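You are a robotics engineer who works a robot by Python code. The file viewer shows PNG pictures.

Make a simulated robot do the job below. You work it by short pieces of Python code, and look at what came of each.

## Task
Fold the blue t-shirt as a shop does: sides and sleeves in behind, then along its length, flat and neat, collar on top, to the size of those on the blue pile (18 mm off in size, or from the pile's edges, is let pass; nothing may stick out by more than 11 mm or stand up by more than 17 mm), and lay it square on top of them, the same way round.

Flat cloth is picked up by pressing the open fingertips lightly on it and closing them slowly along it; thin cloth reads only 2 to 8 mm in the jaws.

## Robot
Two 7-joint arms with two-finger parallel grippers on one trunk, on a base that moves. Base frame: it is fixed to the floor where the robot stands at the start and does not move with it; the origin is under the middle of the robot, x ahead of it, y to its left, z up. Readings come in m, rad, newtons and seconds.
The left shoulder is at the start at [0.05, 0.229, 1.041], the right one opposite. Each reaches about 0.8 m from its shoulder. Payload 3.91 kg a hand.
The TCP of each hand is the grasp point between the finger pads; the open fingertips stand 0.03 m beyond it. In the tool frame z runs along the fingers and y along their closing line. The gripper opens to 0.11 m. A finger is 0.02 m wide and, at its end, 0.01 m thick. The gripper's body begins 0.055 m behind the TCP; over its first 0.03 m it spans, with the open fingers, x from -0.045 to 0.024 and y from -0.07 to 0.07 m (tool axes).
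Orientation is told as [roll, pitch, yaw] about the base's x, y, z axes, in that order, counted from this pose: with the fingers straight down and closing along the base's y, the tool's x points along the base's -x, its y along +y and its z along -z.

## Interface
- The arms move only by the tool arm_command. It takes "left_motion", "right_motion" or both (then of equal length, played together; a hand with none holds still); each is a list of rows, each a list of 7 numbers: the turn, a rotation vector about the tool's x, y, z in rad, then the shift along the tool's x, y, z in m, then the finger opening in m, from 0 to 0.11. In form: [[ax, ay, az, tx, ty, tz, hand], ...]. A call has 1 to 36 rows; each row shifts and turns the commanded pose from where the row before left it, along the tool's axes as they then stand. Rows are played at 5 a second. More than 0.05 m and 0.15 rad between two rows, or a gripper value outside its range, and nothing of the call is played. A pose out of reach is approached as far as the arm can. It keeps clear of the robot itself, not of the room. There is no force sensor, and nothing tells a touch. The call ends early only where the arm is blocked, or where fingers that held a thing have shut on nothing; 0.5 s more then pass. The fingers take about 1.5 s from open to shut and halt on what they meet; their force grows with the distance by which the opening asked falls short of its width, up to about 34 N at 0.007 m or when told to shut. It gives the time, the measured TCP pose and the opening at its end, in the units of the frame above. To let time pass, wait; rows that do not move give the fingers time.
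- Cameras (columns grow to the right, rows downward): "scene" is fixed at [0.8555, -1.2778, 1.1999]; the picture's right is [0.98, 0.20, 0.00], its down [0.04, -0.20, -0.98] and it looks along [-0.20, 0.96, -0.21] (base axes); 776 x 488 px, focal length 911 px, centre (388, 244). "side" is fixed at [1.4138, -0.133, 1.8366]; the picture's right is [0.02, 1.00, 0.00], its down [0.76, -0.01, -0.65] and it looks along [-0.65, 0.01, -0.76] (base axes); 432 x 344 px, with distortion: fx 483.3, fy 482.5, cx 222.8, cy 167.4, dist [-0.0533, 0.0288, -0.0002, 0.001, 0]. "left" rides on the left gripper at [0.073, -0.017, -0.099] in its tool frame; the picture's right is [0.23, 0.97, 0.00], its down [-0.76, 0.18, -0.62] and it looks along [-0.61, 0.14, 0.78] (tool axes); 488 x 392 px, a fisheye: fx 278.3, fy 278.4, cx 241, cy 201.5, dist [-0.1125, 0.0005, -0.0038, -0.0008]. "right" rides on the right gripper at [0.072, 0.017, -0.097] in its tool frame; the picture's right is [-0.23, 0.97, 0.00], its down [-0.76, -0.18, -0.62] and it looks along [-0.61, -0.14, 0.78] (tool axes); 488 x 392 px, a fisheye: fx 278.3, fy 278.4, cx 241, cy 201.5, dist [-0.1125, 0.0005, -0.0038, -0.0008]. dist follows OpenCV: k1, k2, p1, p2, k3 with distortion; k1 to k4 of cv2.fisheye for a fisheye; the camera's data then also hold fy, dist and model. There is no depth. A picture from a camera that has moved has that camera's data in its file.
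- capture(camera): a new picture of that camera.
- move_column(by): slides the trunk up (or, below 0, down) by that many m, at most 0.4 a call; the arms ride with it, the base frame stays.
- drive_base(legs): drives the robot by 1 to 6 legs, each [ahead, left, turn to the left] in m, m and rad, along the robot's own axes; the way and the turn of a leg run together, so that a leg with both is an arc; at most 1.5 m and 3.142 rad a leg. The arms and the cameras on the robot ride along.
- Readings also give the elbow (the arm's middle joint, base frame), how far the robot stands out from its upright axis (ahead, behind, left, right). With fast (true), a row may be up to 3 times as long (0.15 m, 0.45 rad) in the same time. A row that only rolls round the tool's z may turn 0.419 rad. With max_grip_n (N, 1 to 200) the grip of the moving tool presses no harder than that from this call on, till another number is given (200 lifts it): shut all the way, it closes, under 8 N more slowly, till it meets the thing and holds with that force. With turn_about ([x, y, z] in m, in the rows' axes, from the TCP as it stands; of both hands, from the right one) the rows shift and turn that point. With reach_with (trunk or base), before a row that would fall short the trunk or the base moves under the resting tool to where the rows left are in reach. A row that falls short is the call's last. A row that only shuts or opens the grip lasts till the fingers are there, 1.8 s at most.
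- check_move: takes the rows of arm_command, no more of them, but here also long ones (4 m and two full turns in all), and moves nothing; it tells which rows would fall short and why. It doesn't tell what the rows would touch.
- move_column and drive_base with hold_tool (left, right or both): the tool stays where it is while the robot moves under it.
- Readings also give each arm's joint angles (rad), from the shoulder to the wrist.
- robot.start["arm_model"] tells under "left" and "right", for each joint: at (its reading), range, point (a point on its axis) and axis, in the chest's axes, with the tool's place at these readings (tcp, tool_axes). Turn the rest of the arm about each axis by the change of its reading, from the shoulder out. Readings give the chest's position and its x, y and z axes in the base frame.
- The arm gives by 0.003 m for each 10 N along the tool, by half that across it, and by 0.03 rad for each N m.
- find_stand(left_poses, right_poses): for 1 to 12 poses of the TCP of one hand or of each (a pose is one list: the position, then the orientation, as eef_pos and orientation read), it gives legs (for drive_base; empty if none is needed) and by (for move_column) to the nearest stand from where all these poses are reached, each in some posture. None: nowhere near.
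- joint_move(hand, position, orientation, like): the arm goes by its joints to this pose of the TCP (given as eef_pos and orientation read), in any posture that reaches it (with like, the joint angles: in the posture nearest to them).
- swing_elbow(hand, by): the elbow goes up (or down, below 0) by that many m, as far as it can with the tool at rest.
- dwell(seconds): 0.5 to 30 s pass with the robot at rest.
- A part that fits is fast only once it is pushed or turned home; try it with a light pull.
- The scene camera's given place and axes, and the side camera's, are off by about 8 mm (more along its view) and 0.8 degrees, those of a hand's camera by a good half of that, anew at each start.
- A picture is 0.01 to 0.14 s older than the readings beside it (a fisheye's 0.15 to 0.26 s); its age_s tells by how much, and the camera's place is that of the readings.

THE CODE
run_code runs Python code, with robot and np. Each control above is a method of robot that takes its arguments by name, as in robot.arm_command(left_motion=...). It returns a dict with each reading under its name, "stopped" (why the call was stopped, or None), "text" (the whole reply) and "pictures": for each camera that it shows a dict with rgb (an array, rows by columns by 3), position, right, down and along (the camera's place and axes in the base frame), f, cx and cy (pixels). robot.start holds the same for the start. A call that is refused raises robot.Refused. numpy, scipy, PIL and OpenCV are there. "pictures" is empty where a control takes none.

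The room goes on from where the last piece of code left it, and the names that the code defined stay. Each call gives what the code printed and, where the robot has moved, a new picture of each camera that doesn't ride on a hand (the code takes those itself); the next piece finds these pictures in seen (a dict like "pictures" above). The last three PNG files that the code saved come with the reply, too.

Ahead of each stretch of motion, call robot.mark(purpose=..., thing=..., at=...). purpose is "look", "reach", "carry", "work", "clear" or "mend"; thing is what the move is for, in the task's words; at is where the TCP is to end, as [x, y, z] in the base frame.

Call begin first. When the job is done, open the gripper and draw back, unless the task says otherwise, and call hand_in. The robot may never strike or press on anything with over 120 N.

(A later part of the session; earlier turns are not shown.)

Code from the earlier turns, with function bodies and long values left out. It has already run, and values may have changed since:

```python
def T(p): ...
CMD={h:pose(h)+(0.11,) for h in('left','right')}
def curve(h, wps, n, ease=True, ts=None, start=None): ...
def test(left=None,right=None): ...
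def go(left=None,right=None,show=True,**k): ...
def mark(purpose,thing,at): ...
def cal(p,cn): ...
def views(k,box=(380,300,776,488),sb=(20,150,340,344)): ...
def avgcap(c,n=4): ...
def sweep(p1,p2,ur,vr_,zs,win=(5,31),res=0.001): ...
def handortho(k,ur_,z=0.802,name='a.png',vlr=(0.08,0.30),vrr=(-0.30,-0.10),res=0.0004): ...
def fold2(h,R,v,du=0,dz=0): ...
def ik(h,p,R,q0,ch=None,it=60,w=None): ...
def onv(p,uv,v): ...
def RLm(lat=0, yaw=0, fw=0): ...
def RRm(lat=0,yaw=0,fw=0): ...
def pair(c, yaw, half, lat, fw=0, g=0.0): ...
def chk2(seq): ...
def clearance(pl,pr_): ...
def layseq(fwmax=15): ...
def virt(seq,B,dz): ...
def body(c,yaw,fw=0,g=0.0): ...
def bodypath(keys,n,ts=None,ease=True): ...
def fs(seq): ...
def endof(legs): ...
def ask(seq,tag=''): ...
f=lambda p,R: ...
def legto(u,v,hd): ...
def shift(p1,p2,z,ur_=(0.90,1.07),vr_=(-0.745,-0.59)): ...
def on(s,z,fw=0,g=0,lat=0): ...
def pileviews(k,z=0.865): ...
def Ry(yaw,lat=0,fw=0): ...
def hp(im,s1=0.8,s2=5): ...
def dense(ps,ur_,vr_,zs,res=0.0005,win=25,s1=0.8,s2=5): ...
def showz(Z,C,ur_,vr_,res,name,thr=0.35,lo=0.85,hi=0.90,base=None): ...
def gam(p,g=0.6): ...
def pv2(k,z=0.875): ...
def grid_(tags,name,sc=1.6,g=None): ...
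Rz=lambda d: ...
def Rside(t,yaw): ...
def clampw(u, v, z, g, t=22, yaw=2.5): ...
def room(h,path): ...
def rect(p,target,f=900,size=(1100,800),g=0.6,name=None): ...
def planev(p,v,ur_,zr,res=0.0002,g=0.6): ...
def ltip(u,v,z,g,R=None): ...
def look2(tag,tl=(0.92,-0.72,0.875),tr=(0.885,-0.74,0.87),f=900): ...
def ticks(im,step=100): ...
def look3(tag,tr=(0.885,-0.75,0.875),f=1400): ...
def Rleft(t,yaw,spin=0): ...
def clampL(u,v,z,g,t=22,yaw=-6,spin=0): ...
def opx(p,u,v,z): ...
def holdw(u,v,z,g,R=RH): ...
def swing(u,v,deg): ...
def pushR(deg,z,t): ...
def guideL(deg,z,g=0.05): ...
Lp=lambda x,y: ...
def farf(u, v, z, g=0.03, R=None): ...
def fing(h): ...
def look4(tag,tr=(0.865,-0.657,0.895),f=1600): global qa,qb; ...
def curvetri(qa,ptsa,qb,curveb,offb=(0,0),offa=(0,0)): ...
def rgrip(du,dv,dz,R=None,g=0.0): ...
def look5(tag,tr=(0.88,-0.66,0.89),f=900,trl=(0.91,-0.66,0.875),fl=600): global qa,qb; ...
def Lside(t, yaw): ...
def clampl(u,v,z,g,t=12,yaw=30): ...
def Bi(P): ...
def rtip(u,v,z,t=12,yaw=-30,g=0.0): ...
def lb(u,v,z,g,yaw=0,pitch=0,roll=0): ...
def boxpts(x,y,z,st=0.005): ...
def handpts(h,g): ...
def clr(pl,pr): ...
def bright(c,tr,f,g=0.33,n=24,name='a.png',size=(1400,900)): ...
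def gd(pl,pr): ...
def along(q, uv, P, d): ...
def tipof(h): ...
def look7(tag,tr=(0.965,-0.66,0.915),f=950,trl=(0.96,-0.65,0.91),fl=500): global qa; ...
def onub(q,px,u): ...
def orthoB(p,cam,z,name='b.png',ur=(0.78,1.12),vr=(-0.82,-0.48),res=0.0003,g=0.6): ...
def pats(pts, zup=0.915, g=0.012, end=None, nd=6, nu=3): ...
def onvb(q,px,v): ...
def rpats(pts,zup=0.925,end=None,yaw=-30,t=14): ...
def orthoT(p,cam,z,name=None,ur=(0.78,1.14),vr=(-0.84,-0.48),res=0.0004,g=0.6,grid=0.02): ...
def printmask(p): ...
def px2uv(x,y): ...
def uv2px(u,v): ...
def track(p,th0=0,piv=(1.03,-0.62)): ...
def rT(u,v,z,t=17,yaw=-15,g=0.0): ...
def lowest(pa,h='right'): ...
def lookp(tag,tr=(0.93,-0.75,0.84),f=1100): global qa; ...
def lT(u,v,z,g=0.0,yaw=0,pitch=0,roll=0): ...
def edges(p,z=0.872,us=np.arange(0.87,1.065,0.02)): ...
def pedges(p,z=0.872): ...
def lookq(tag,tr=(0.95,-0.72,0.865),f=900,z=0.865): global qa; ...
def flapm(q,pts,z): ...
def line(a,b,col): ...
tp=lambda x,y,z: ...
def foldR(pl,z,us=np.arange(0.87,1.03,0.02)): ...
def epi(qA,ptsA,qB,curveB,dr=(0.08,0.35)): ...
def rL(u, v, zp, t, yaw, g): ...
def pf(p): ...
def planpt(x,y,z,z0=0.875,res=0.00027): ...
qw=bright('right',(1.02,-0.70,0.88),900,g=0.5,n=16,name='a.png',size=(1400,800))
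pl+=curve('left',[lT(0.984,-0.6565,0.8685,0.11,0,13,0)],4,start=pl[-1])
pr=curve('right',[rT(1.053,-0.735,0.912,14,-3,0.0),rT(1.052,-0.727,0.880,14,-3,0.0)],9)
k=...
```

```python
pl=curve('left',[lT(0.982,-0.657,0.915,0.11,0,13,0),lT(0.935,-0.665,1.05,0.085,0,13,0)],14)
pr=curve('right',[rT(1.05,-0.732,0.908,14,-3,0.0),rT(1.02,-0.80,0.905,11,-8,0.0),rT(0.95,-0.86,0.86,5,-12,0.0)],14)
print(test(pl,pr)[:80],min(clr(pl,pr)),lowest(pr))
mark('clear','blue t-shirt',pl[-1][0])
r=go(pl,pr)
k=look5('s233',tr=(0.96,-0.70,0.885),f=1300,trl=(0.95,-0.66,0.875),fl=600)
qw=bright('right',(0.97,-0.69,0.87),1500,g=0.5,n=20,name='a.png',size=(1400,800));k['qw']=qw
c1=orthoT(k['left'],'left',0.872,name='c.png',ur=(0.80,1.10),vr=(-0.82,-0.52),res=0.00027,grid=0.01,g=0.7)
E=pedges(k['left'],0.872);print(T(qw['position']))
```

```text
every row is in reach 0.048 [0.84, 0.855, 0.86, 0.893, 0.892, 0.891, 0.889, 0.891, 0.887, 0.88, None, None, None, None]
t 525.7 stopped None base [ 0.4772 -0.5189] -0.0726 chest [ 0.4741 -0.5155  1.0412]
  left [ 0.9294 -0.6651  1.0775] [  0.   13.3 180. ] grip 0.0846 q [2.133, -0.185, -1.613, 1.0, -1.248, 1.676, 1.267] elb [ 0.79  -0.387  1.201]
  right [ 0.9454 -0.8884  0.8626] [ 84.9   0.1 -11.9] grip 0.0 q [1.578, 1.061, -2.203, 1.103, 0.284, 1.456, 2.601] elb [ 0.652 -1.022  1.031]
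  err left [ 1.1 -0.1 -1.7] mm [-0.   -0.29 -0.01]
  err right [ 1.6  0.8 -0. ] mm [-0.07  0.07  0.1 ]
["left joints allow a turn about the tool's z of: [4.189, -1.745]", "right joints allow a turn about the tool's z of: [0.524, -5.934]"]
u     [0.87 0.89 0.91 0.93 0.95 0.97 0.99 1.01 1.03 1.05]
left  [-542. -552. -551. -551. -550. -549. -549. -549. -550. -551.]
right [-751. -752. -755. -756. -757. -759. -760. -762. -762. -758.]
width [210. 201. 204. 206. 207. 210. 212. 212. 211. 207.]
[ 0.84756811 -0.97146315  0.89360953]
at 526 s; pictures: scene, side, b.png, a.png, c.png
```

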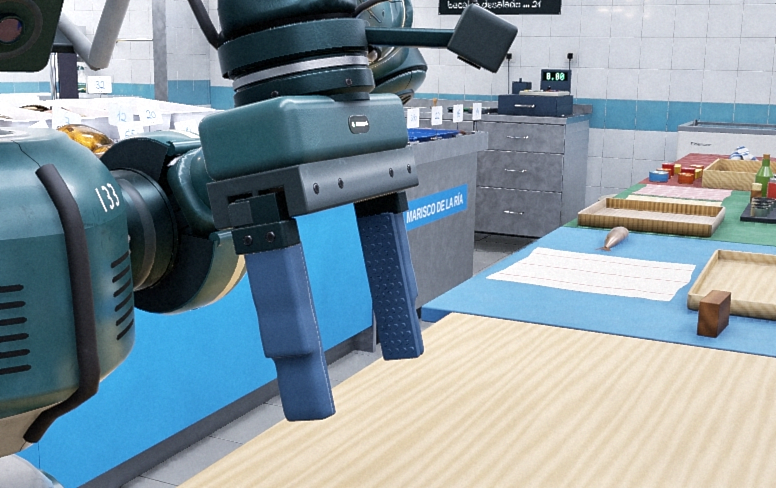

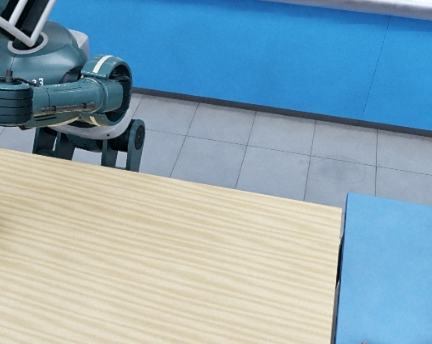

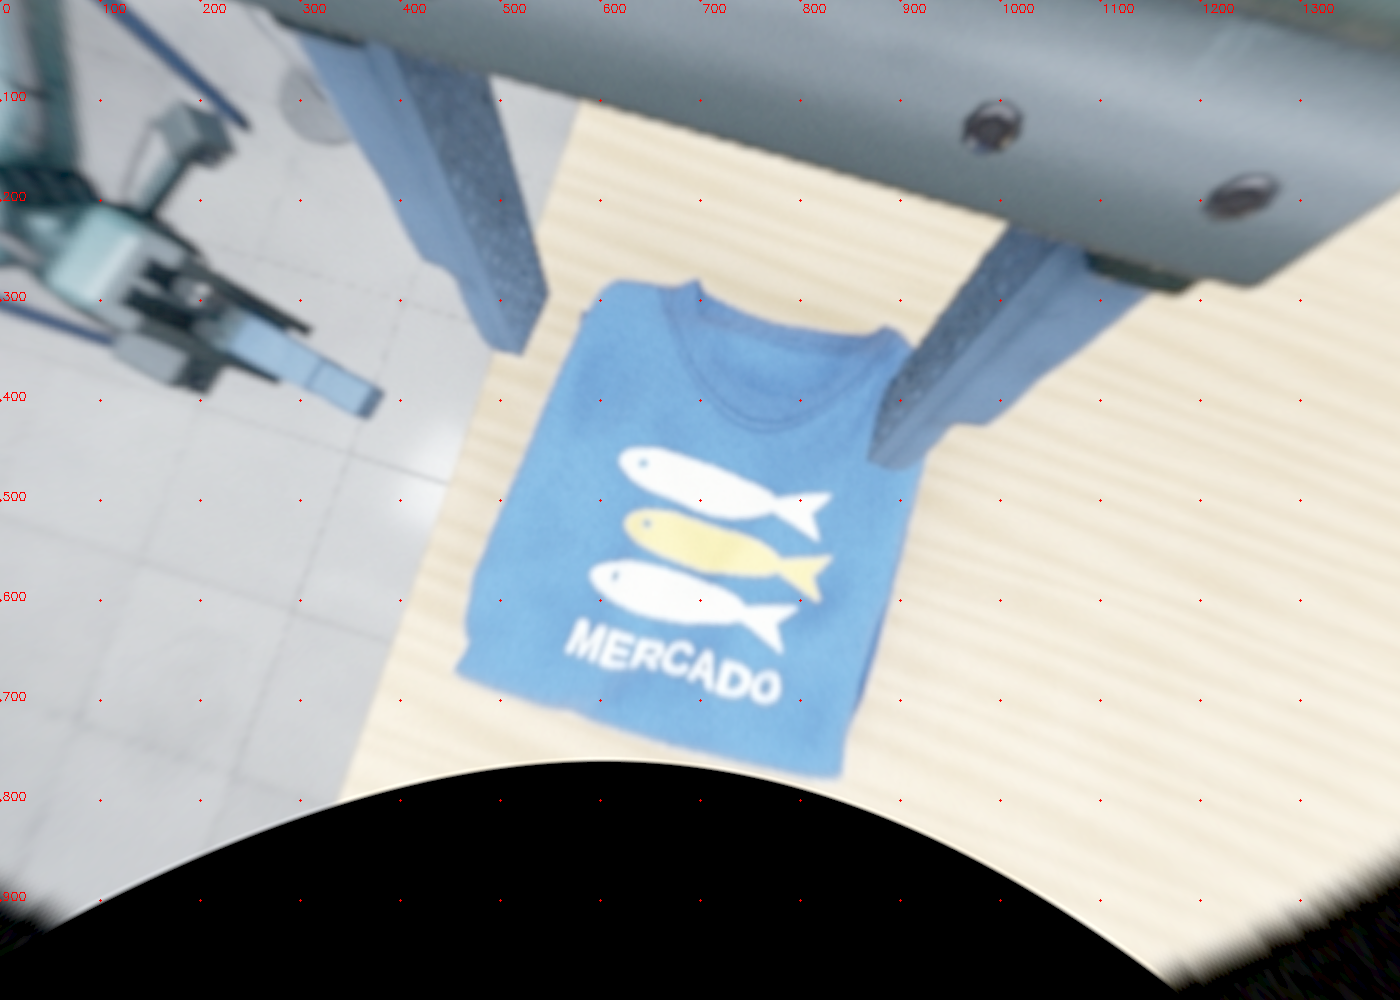

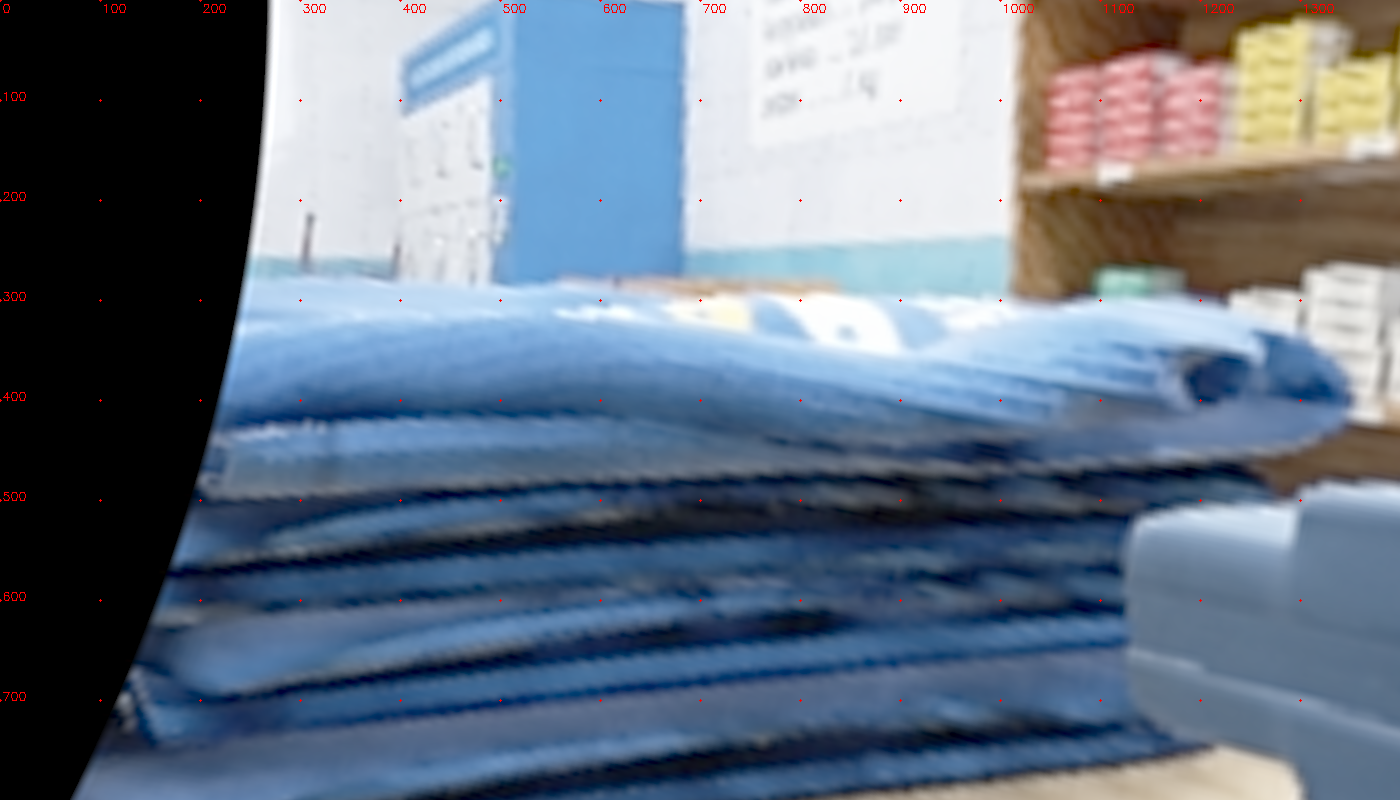

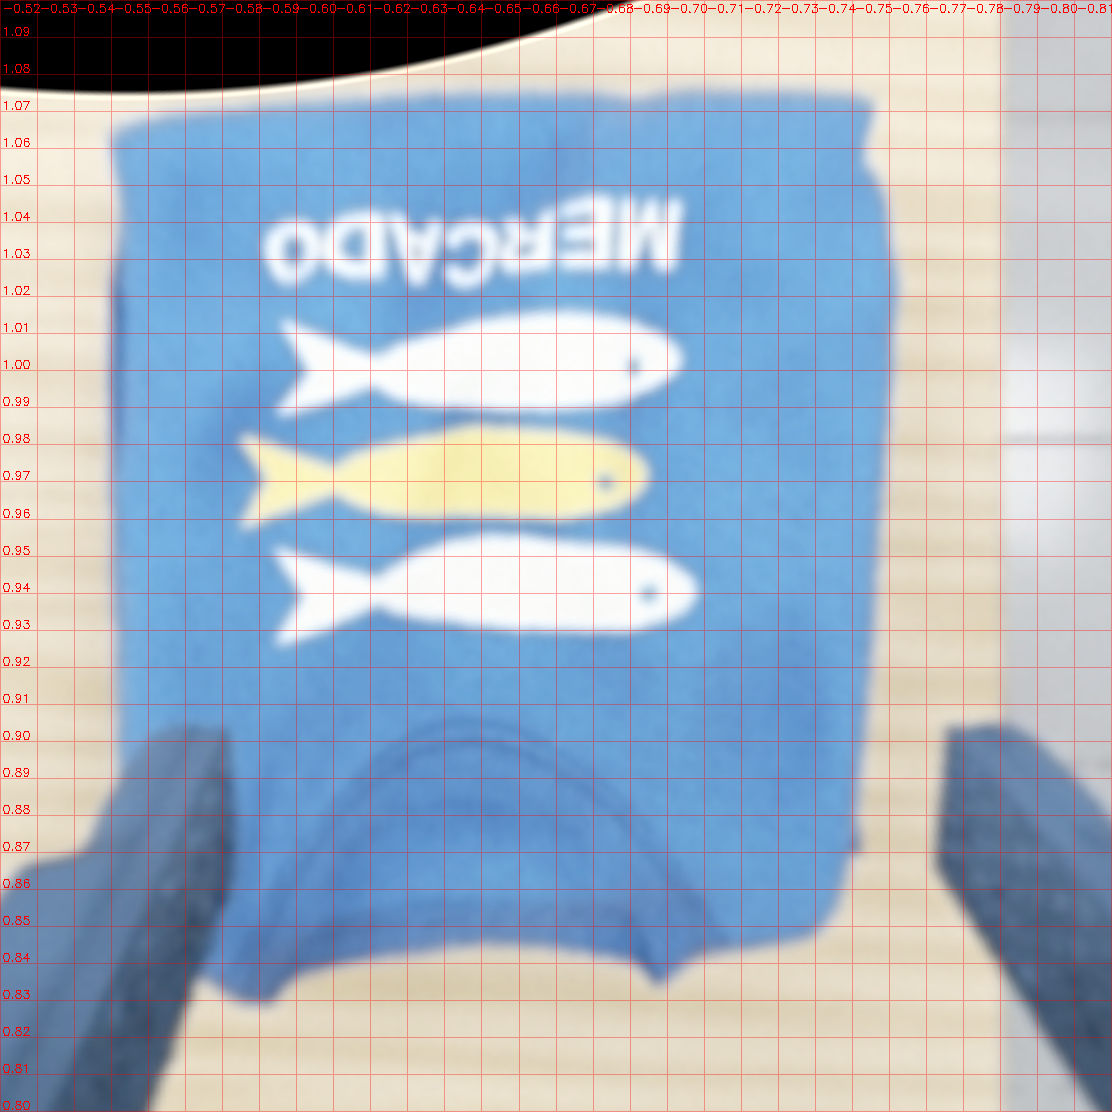

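```python
for px in [(300,280),(400,282),(500,284),(600,288),(790,293),(1000,297),(1150,299),(1200,300),(900,400),(1000,410),(1100,385),(500,370),(500,460),(1000,455)]:
    print(px,[onv(qw,px,v).round(3).ravel().tolist() for v in (-0.58,-0.66,-0.73,-0.76)])
pl=curve('left',[lT(0.985,-0.535,0.93,0,0,10,0),lT(0.995,-0.526,0.885,0,0,10,0),lT(0.995,-0.526,0.853,0,0,10,0)],16,ts=np.array([0,0.68,0.86,1]))
pr=curve('right',[rL(1.005,-0.778,0.877,9,-4,0.036)],16)
print(test(pl,pr)[:80],min(clr(pl,pr)),lowest(pr)[-3:])
mark('reach','blue t-shirt: its two side edges',pl[-1][0])
r=go(pl,pr)
k=look5('s234',tr=(0.96,-0.70,0.885),f=1300,trl=(0.99,-0.56,0.86),fl=600)
qw=bright('right',(1.0,-0.745,0.875),1000,g=0.5,n=16,name='a.png',size=(1400,800));k['qw']=qw
c1=orthoT(k['left'],'left',0.86,name='c.png',ur=(0.92,1.10),vr=(-0.66,-0.48),res=0.00018,grid=0.01,g=0.7)
print(tipof('left'),T(cal(k['left'],'left')['position']))
```

```text
(300, 280) [[0.907, -0.58, 0.895], [0.895, -0.66, 0.895], [0.884, -0.73, 0.894], [0.88, -0.76, 0.894]]
(400, 282) [[0.932, -0.58, 0.894], [0.915, -0.66, 0.894], [0.9, -0.73, 0.894], [0.893, -0.76, 0.894]]
(500, 284) [[0.959, -0.58, 0.894], [0.937, -0.66, 0.894], [0.917, -0.73, 0.894], [0.908, -0.76, 0.894]]
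(600, 288) [[0.988, -0.58, 0.893], [0.959, -0.66, 0.893], [0.934, -0.73, 0.893], [0.923, -0.76, 0.893]]
(790, 293) [[1.046, -0.58, 0.891], [1.006, -0.66, 0.892], [0.97, -0.73, 0.892], [0.955, -0.76, 0.892]]
(1000, 297) [[1.12, -0.58, 0.89], [1.064, -0.66, 0.891], [1.015, -0.73, 0.891], [0.994, -0.76, 0.892]]
(1150, 299) [[1.178, -0.58, 0.889], [1.111, -0.66, 0.89], [1.051, -0.73, 0.891], [1.026, -0.76, 0.891]]
(1200, 300) [[1.199, -0.58, 0.889], [1.127, -0.66, 0.89], [1.064, -0.73, 0.89], [1.037, -0.76, 0.891]]
(900, 400) [[1.084, -0.58, 0.859], [1.036, -0.66, 0.866], [0.993, -0.73, 0.872], [0.975, -0.76, 0.875]]
(1000, 410) [[1.12, -0.58, 0.854], [1.064, -0.66, 0.862], [1.016, -0.73, 0.869], [0.995, -0.76, 0.872]]
(1100, 385) [[1.159, -0.58, 0.861], [1.095, -0.66, 0.868], [1.039, -0.73, 0.874], [1.016, -0.76, 0.876]]
(500, 370) [[0.959, -0.58, 0.871], [0.936, -0.66, 0.875], [0.916, -0.73, 0.879], [0.908, -0.76, 0.881]]
(500, 460) [[0.959, -0.58, 0.846], [0.936, -0.66, 0.856], [0.916, -0.73, 0.864], [0.908, -0.76, 0.868]]
(1000, 455) [[1.12, -0.58, 0.84], [1.065, -0.66, 0.851], [1.016, -0.73, 0.861], [0.995, -0.76, 0.865]]
every row is in reach 0.175 [0.859, 0.86, 0.861]
t 529.8 stopped None base [ 0.4772 -0.5189] -0.0726 chest [ 0.4741 -0.5155  1.0412]
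  left [ 0.9918 -0.5255  0.8817] [  -0.2   10.1 -179.9] grip 0.0 q [1.826, 0.257, -1.836, 1.468, -1.473, 1.353, 1.264] elb [ 0.841 -0.253  1.113]
  right [ 1.0045 -0.8042  0.8992] [81.2  0.  -4.2] grip 0.0366 q [1.635, 0.82, -2.155, 1.007, 0.244, 1.421, 2.737] elb [ 0.714 -0.979  1.045]
  err left [ 2.   0.5 -0.8] mm [ 0.23 -0.08  0.14]
  err right [ 1.3  0.6 -0.3] mm [ 0.19 -0.01 -0.22]
["left joints allow a turn about the tool's z of: [4.189, -1.745]", "right joints allow a turn about the tool's z of: [0.349, -6.109]"]
[ 0.99703428 -0.52539624  0.85216368] [ 1.04398972 -0.51297618  0.99092659]
at 530 s; pictures: scene, side, b.png, a.png, c.png
```

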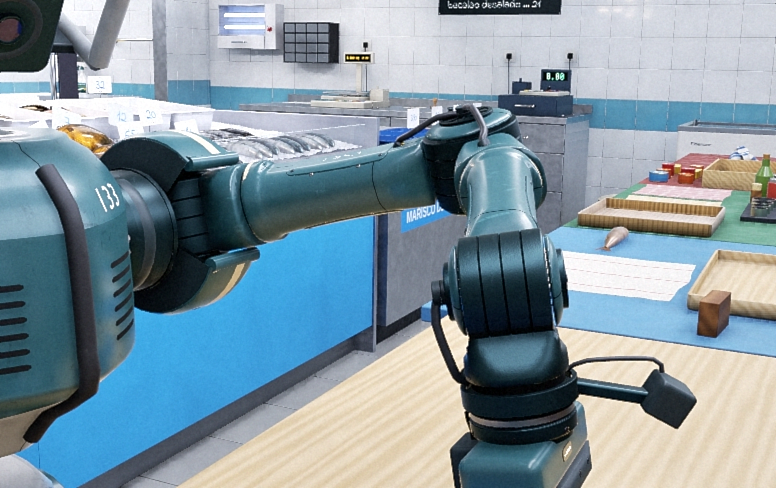

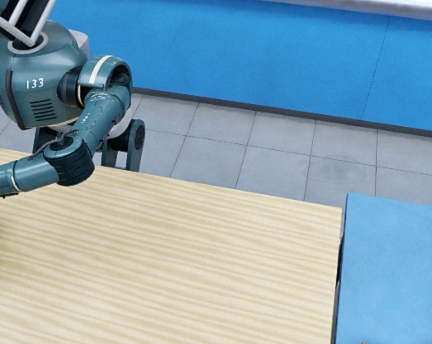

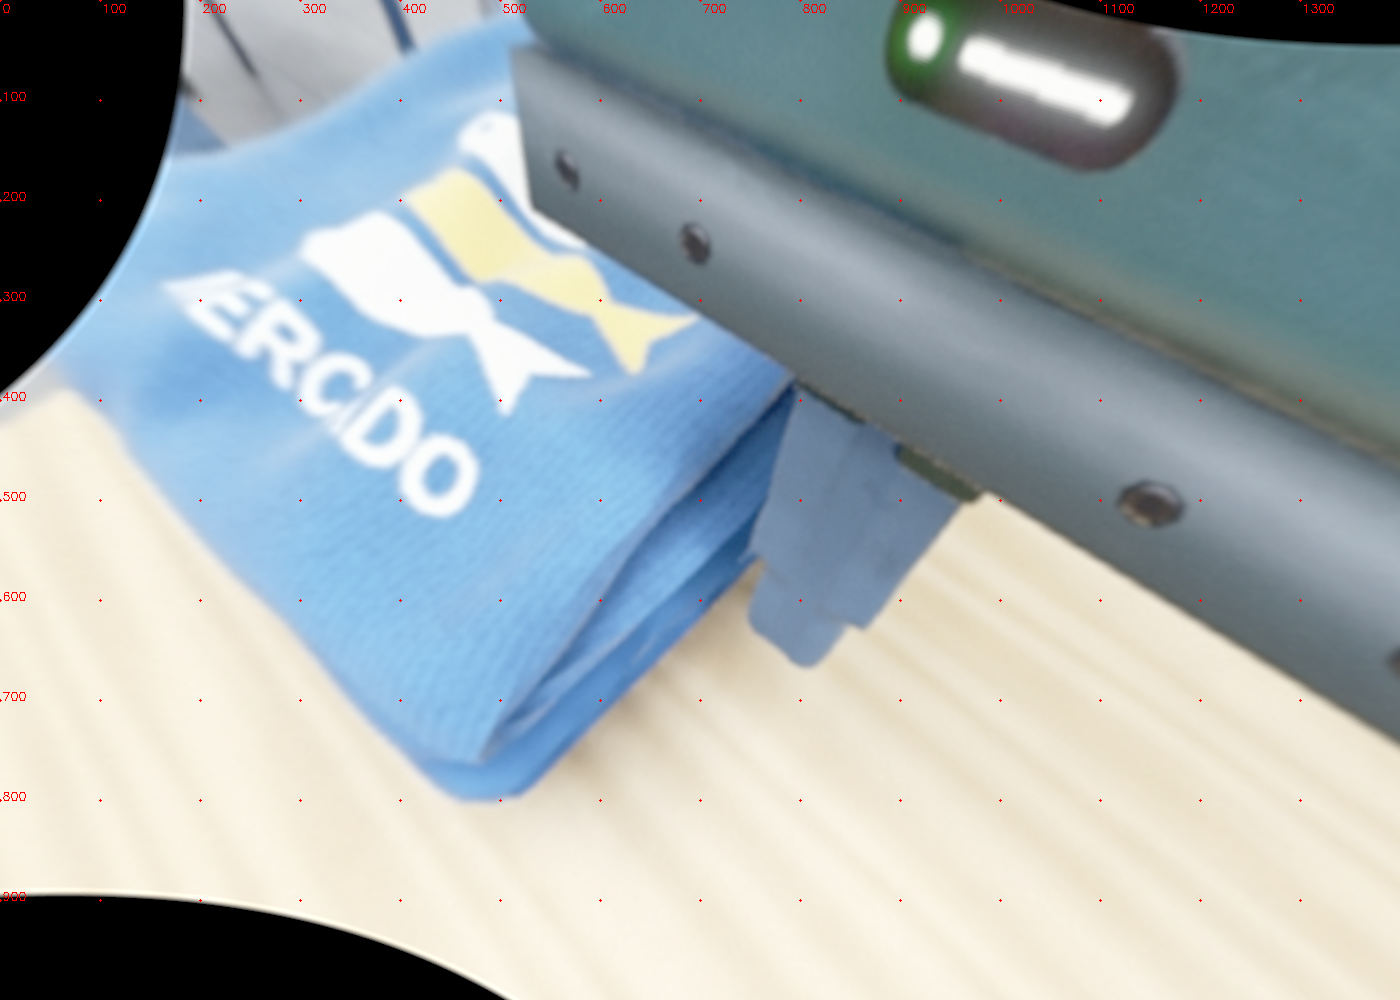

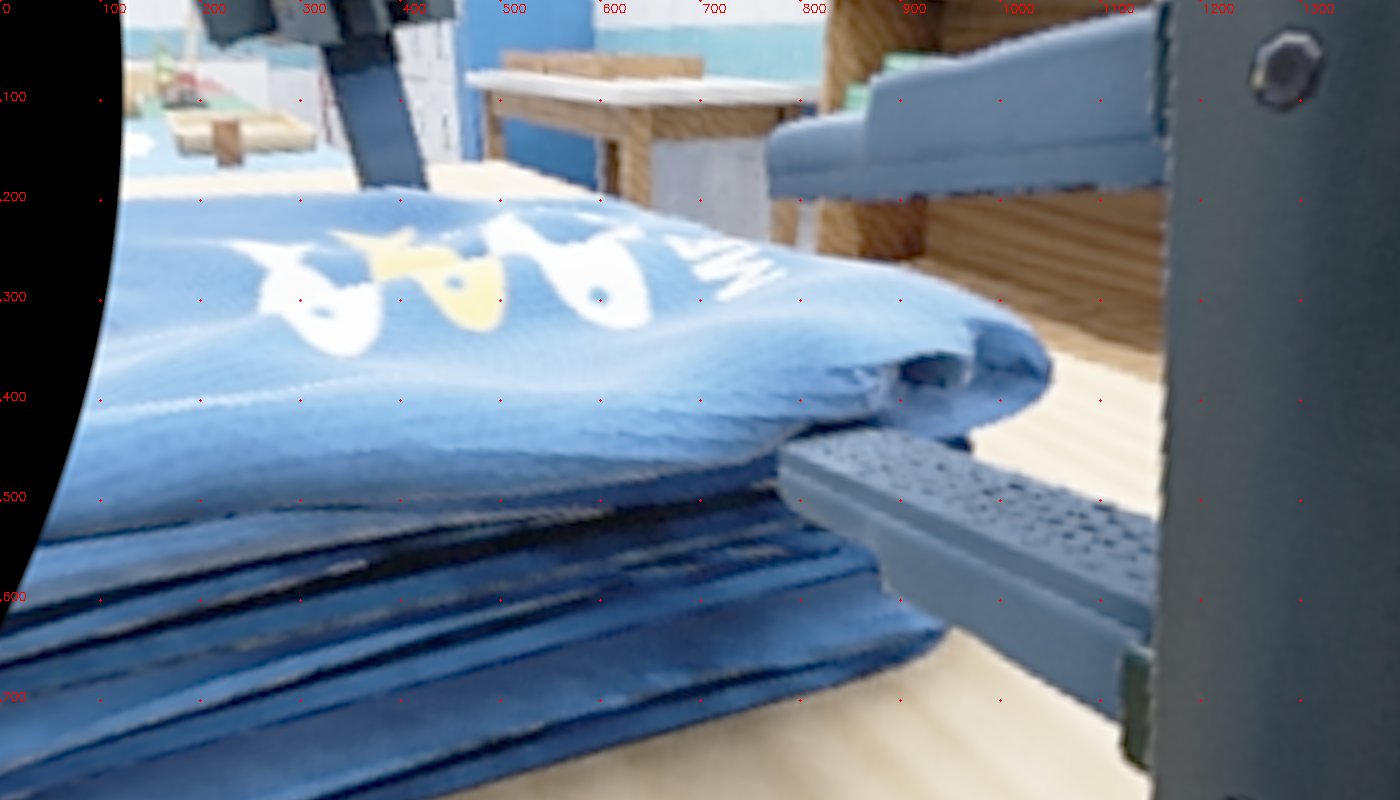

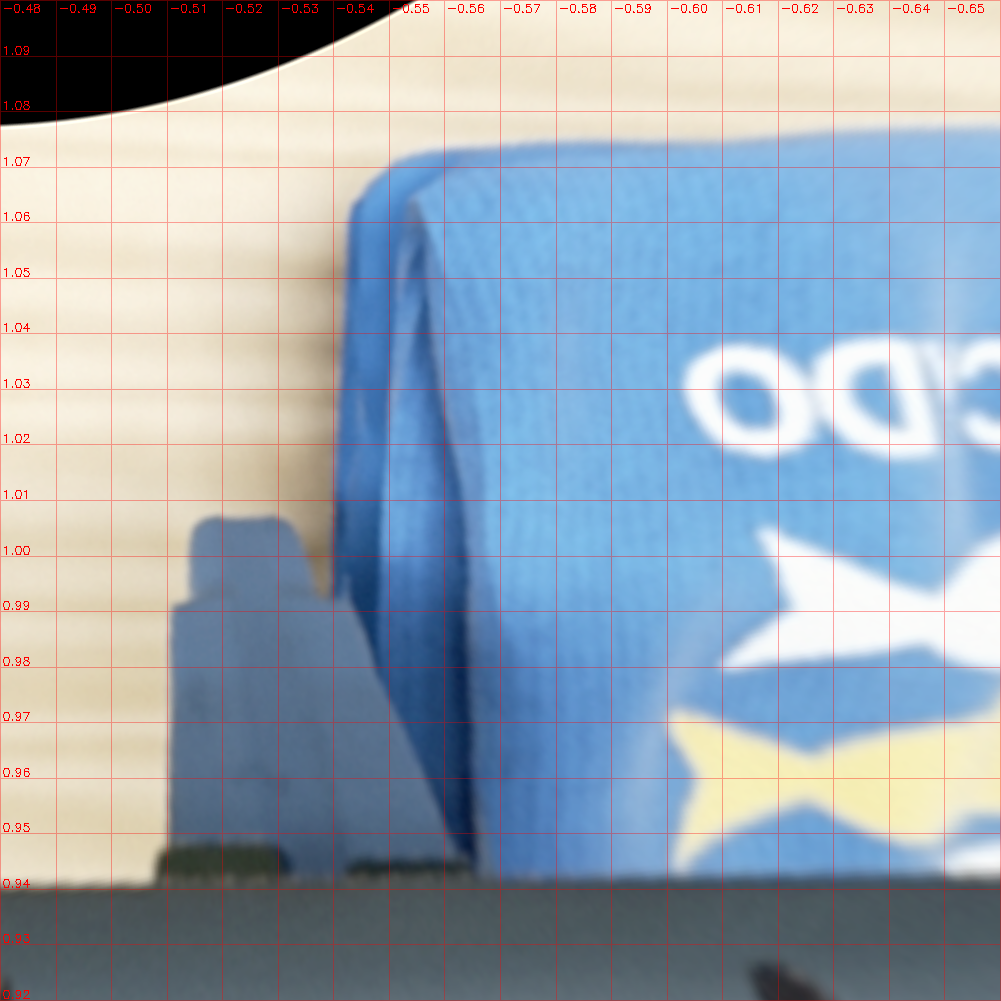

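```python
pl=curve('left',[lT(0.993,-0.540,0.853,0,0,10,-20),lT(0.993,-0.546,0.859,0,0,10,-22),lT(0.993,-0.553,0.8635,0,0,10,-22)],10,ts=np.array([0,0.6,0.8,1]))
pr=curve('right',[rL(1.007,-0.742,0.877,9,-4,0.036)],10)
print(test(pl,pr)[:80],min(clr(pl,pr)))
for a in pl[4:]:
    P=a[0]+handpts('left',0)@a[1].T;m=P[:,1]<-0.552;print(P[m,2].min().round(4) if m.any() else None,end=' ')
mark('work','blue t-shirt: tuck in its two side edges',pl[-1][0])
r=go(pl,pr)
k=look5('s235',tr=(0.96,-0.70,0.885),f=1300,trl=(0.99,-0.57,0.86),fl=600)
qw=bright('right',(1.0,-0.72,0.88),900,g=0.5,n=16,name='a.png',size=(1400,800));k['qw']=qw
c1=orthoT(k['left'],'left',0.862,name='c.png',ur=(0.92,1.10),vr=(-0.66,-0.48),res=0.00018,grid=0.01,g=0.7)
print(tipof('left'),T(cal(k['left'],'left')['position']))
```

```text
every row is in reach 0.155
0.9439 0.8786 0.8587 0.8605 0.8628 0.8619 t 532.2 stopped None base [ 0.4772 -0.5189] -0.0726 chest [ 0.4741 -0.5155  1.0412]
  left [ 0.9899 -0.5411  0.8901] [  22.1    9.4 -175.9] grip 0.0 q [1.733, 0.443, -1.717, 1.604, -1.473, 1.075, 1.271] elb [ 0.834 -0.197  1.085]
  right [ 1.0061 -0.7681  0.9   ] [81.2  0.  -4.2] grip 0.0366 q [1.648, 0.806, -2.14, 1.107, 0.244, 1.309, 2.74] elb [ 0.717 -0.976  1.048]
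  err left [ 2.1  0.8 -0.8] mm [ 0.2  -0.12  0.36]
  err right [1.  0.7 0.5] mm [ 0.19 -0.01 -0.22]
["left joints allow a turn about the tool's z of: [4.189, -1.745]", "right joints allow a turn about the tool's z of: [0.349, -6.283]"]
[ 0.99522841 -0.55204676  0.86268025] [ 1.04159704 -0.48836301  0.98688303]
at 532 s; pictures: scene, side, b.png, a.png, c.png
```

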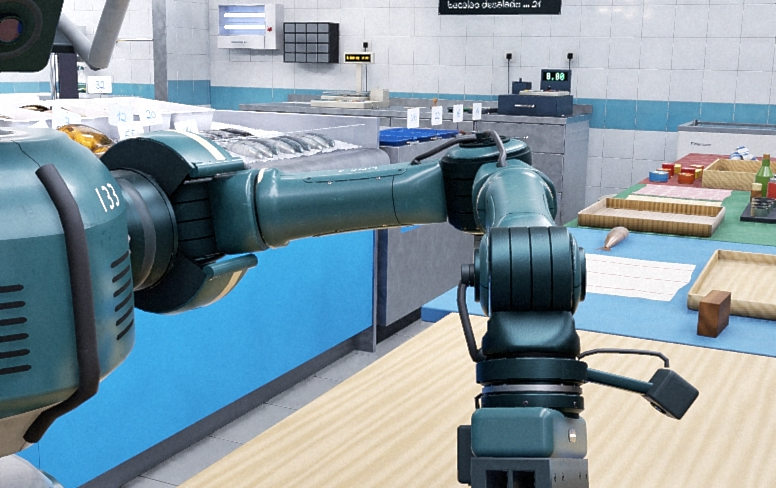

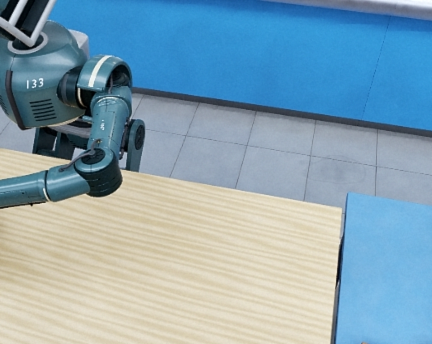

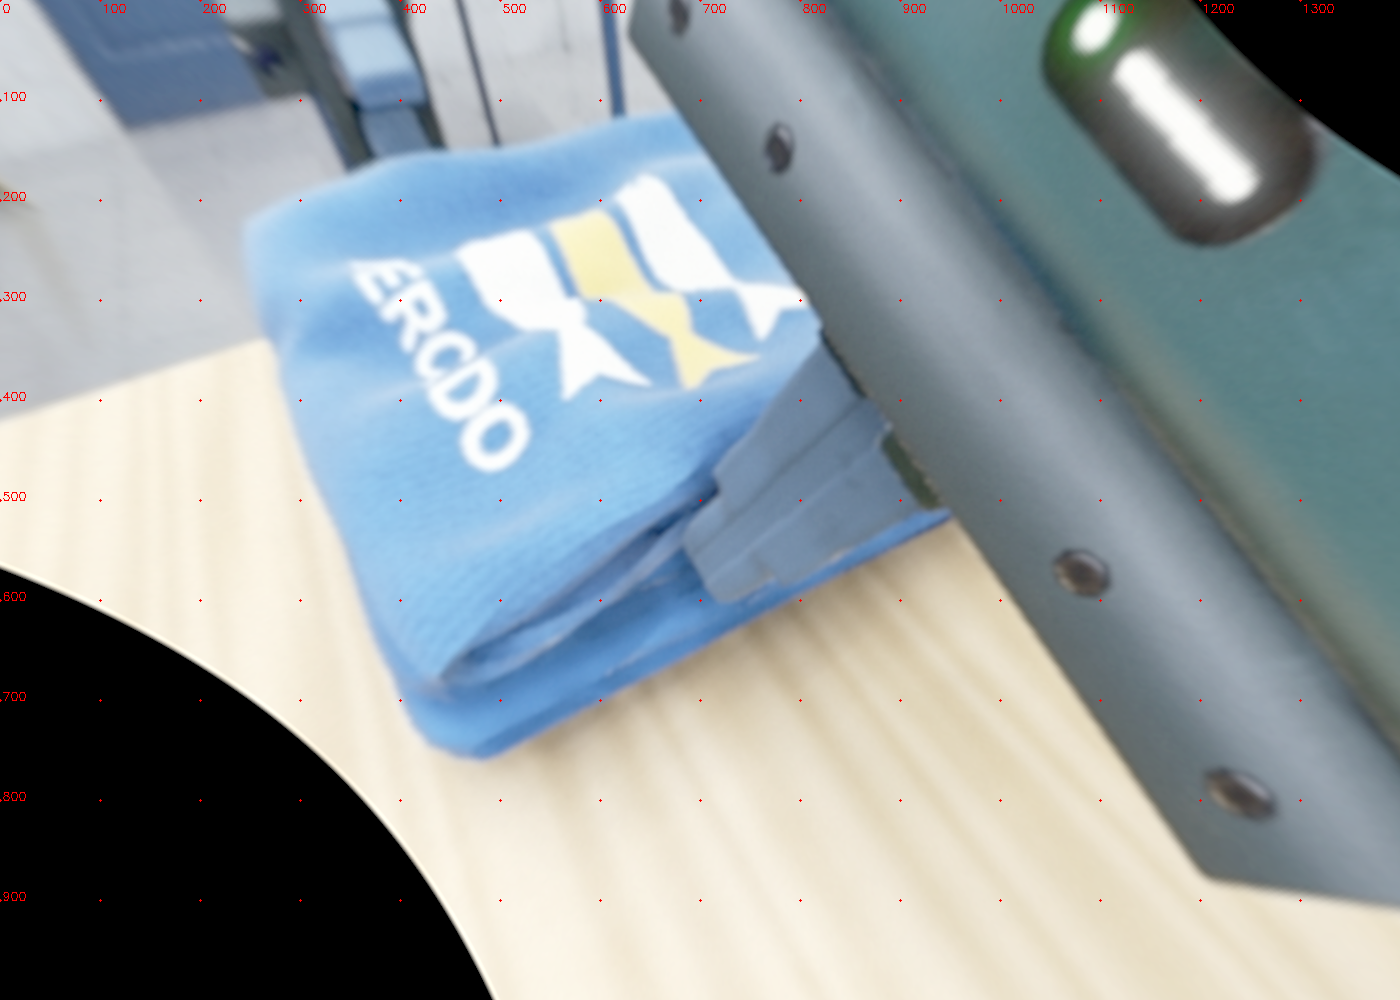

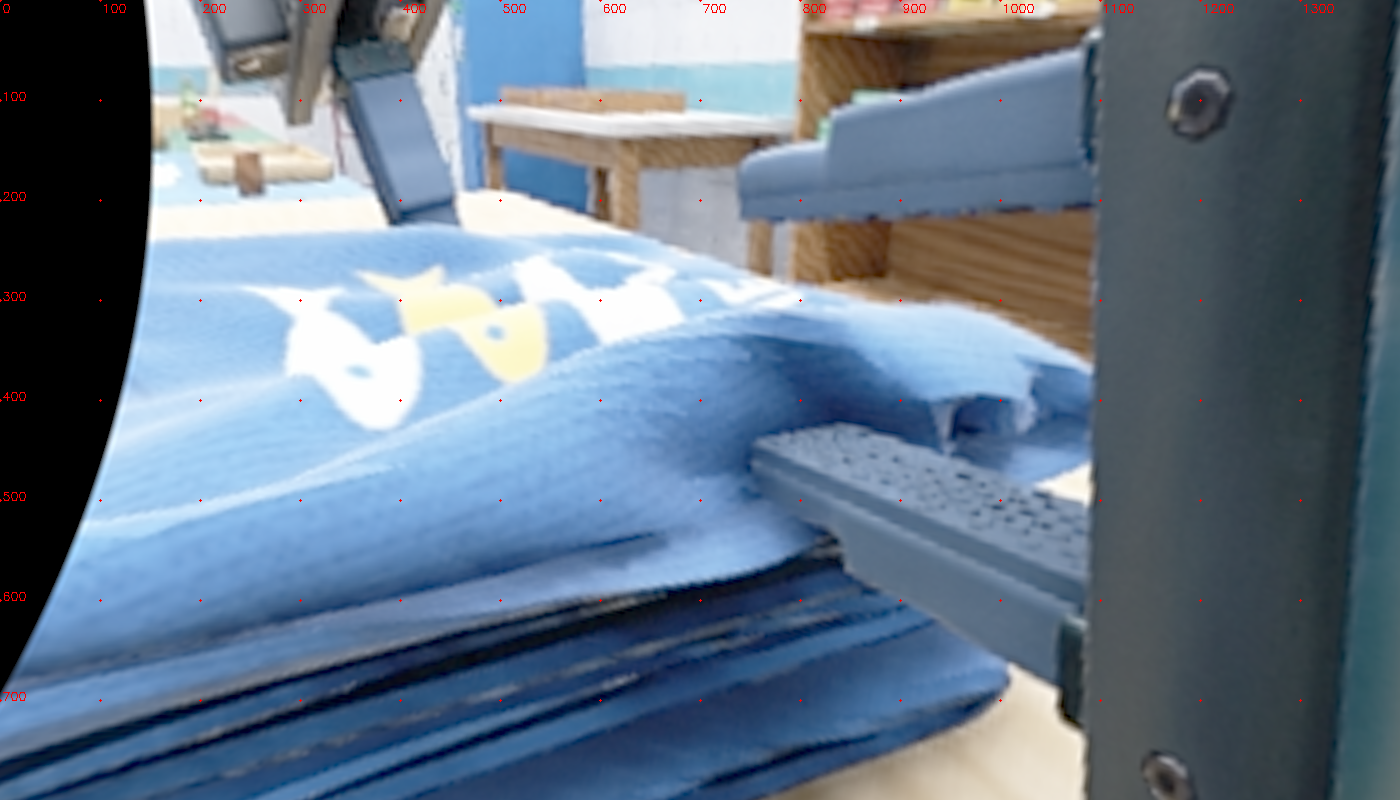

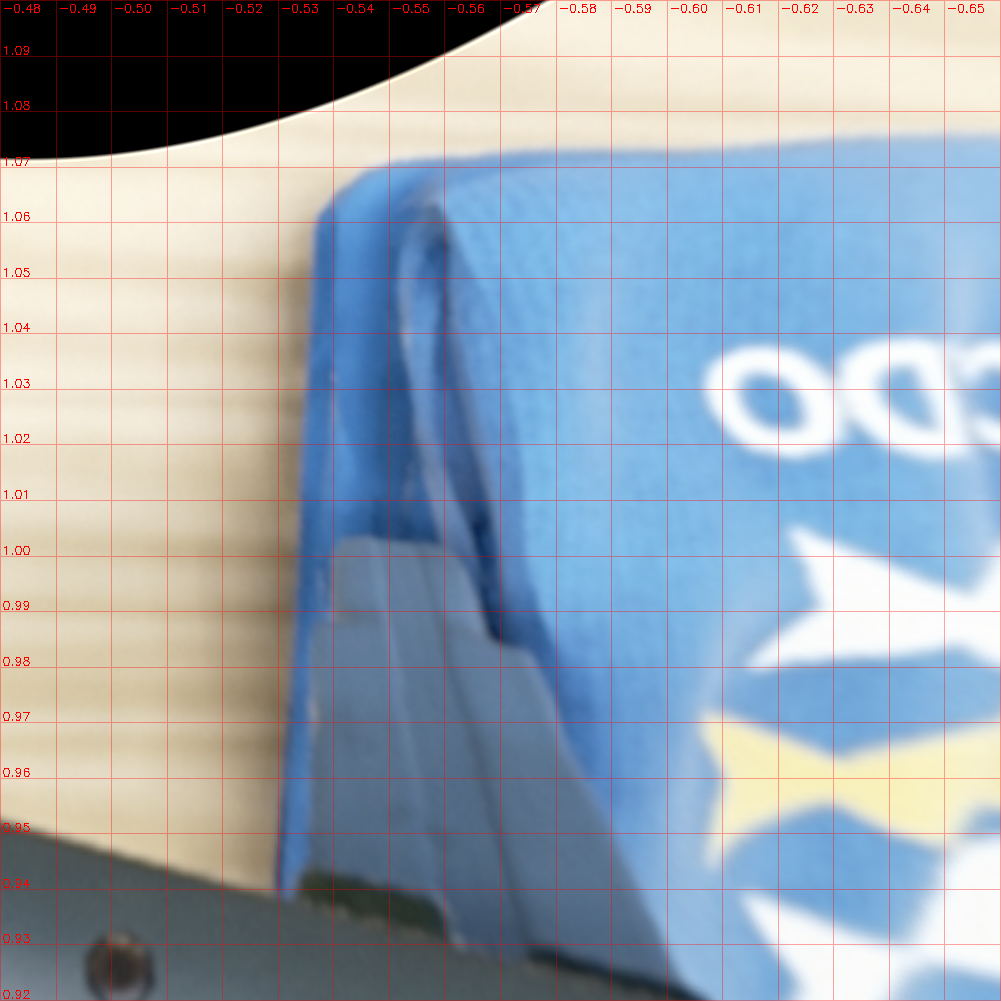

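```python
pl=curve('left',[lT(0.993,-0.557,0.8645,0,0,10,-22)],2,ease=False)
pl+=curve('left',[lT(0.998,-0.536,0.864,0,0,11,-22),lT(1.03,-0.530,0.860,0,0,12,-22),lT(1.044,-0.539,0.856,0,0,12,-22),lT(1.044,-0.547,0.861,0,0,12,-22),lT(1.044,-0.556,0.865,0,0,12,-22)],13,start=pl[-1])
print(test(pl,None)[:80])
for a in pl:
    P=a[0]+handpts('left',0)@a[1].T;m=P[:,1]<-0.552;print(P[m,2].min().round(4) if m.any() else None,end=' ')
r=go(pl,None)
k=look5('s236',tr=(0.96,-0.70,0.885),f=1300,trl=(1.02,-0.57,0.86),fl=600)
c1=orthoT(k['left'],'left',0.862,name='c.png',ur=(0.92,1.10),vr=(-0.66,-0.48),res=0.00018,grid=0.01,g=0.7)
print(tipof('left'),T(cal(k['left'],'left')['position']))
```

```text
every row is in reach
0.8624 0.861 0.8629 0.8665 0.9577 0.9571 0.9562 0.955 0.9594 0.9577 0.9494 0.882 0.8615 0.8621 0.8612 t 535.7 stopped None base [ 0.4772 -0.5189] -0.0726 chest [ 0.4742 -0.5156  1.0401]
  left [ 1.0395 -0.5447  0.8917] [  22.5   11.3 -175.5] grip 0.0 q [1.716, 0.368, -1.714, 1.389, -1.436, 1.07, 1.124] elb [ 0.841 -0.22   1.08 ]
  right [ 1.0061 -0.7683  0.8999] [81.2  0.  -4.2] grip 0.0366 q [1.651, 0.808, -2.14, 1.108, 0.244, 1.309, 2.742] elb [ 0.717 -0.977  1.047]
  err left [ 1.8  0.3 -0.5] mm [-0.06 -0.18 -0.05]
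["left joints allow a turn about the tool's z of: [4.014, -1.92]"]
[ 1.04584912 -0.55576111  0.86452309] [ 1.08784322 -0.49149016  0.99003645]
at 536 s; pictures: scene, side, a.png, b.png, c.png
```

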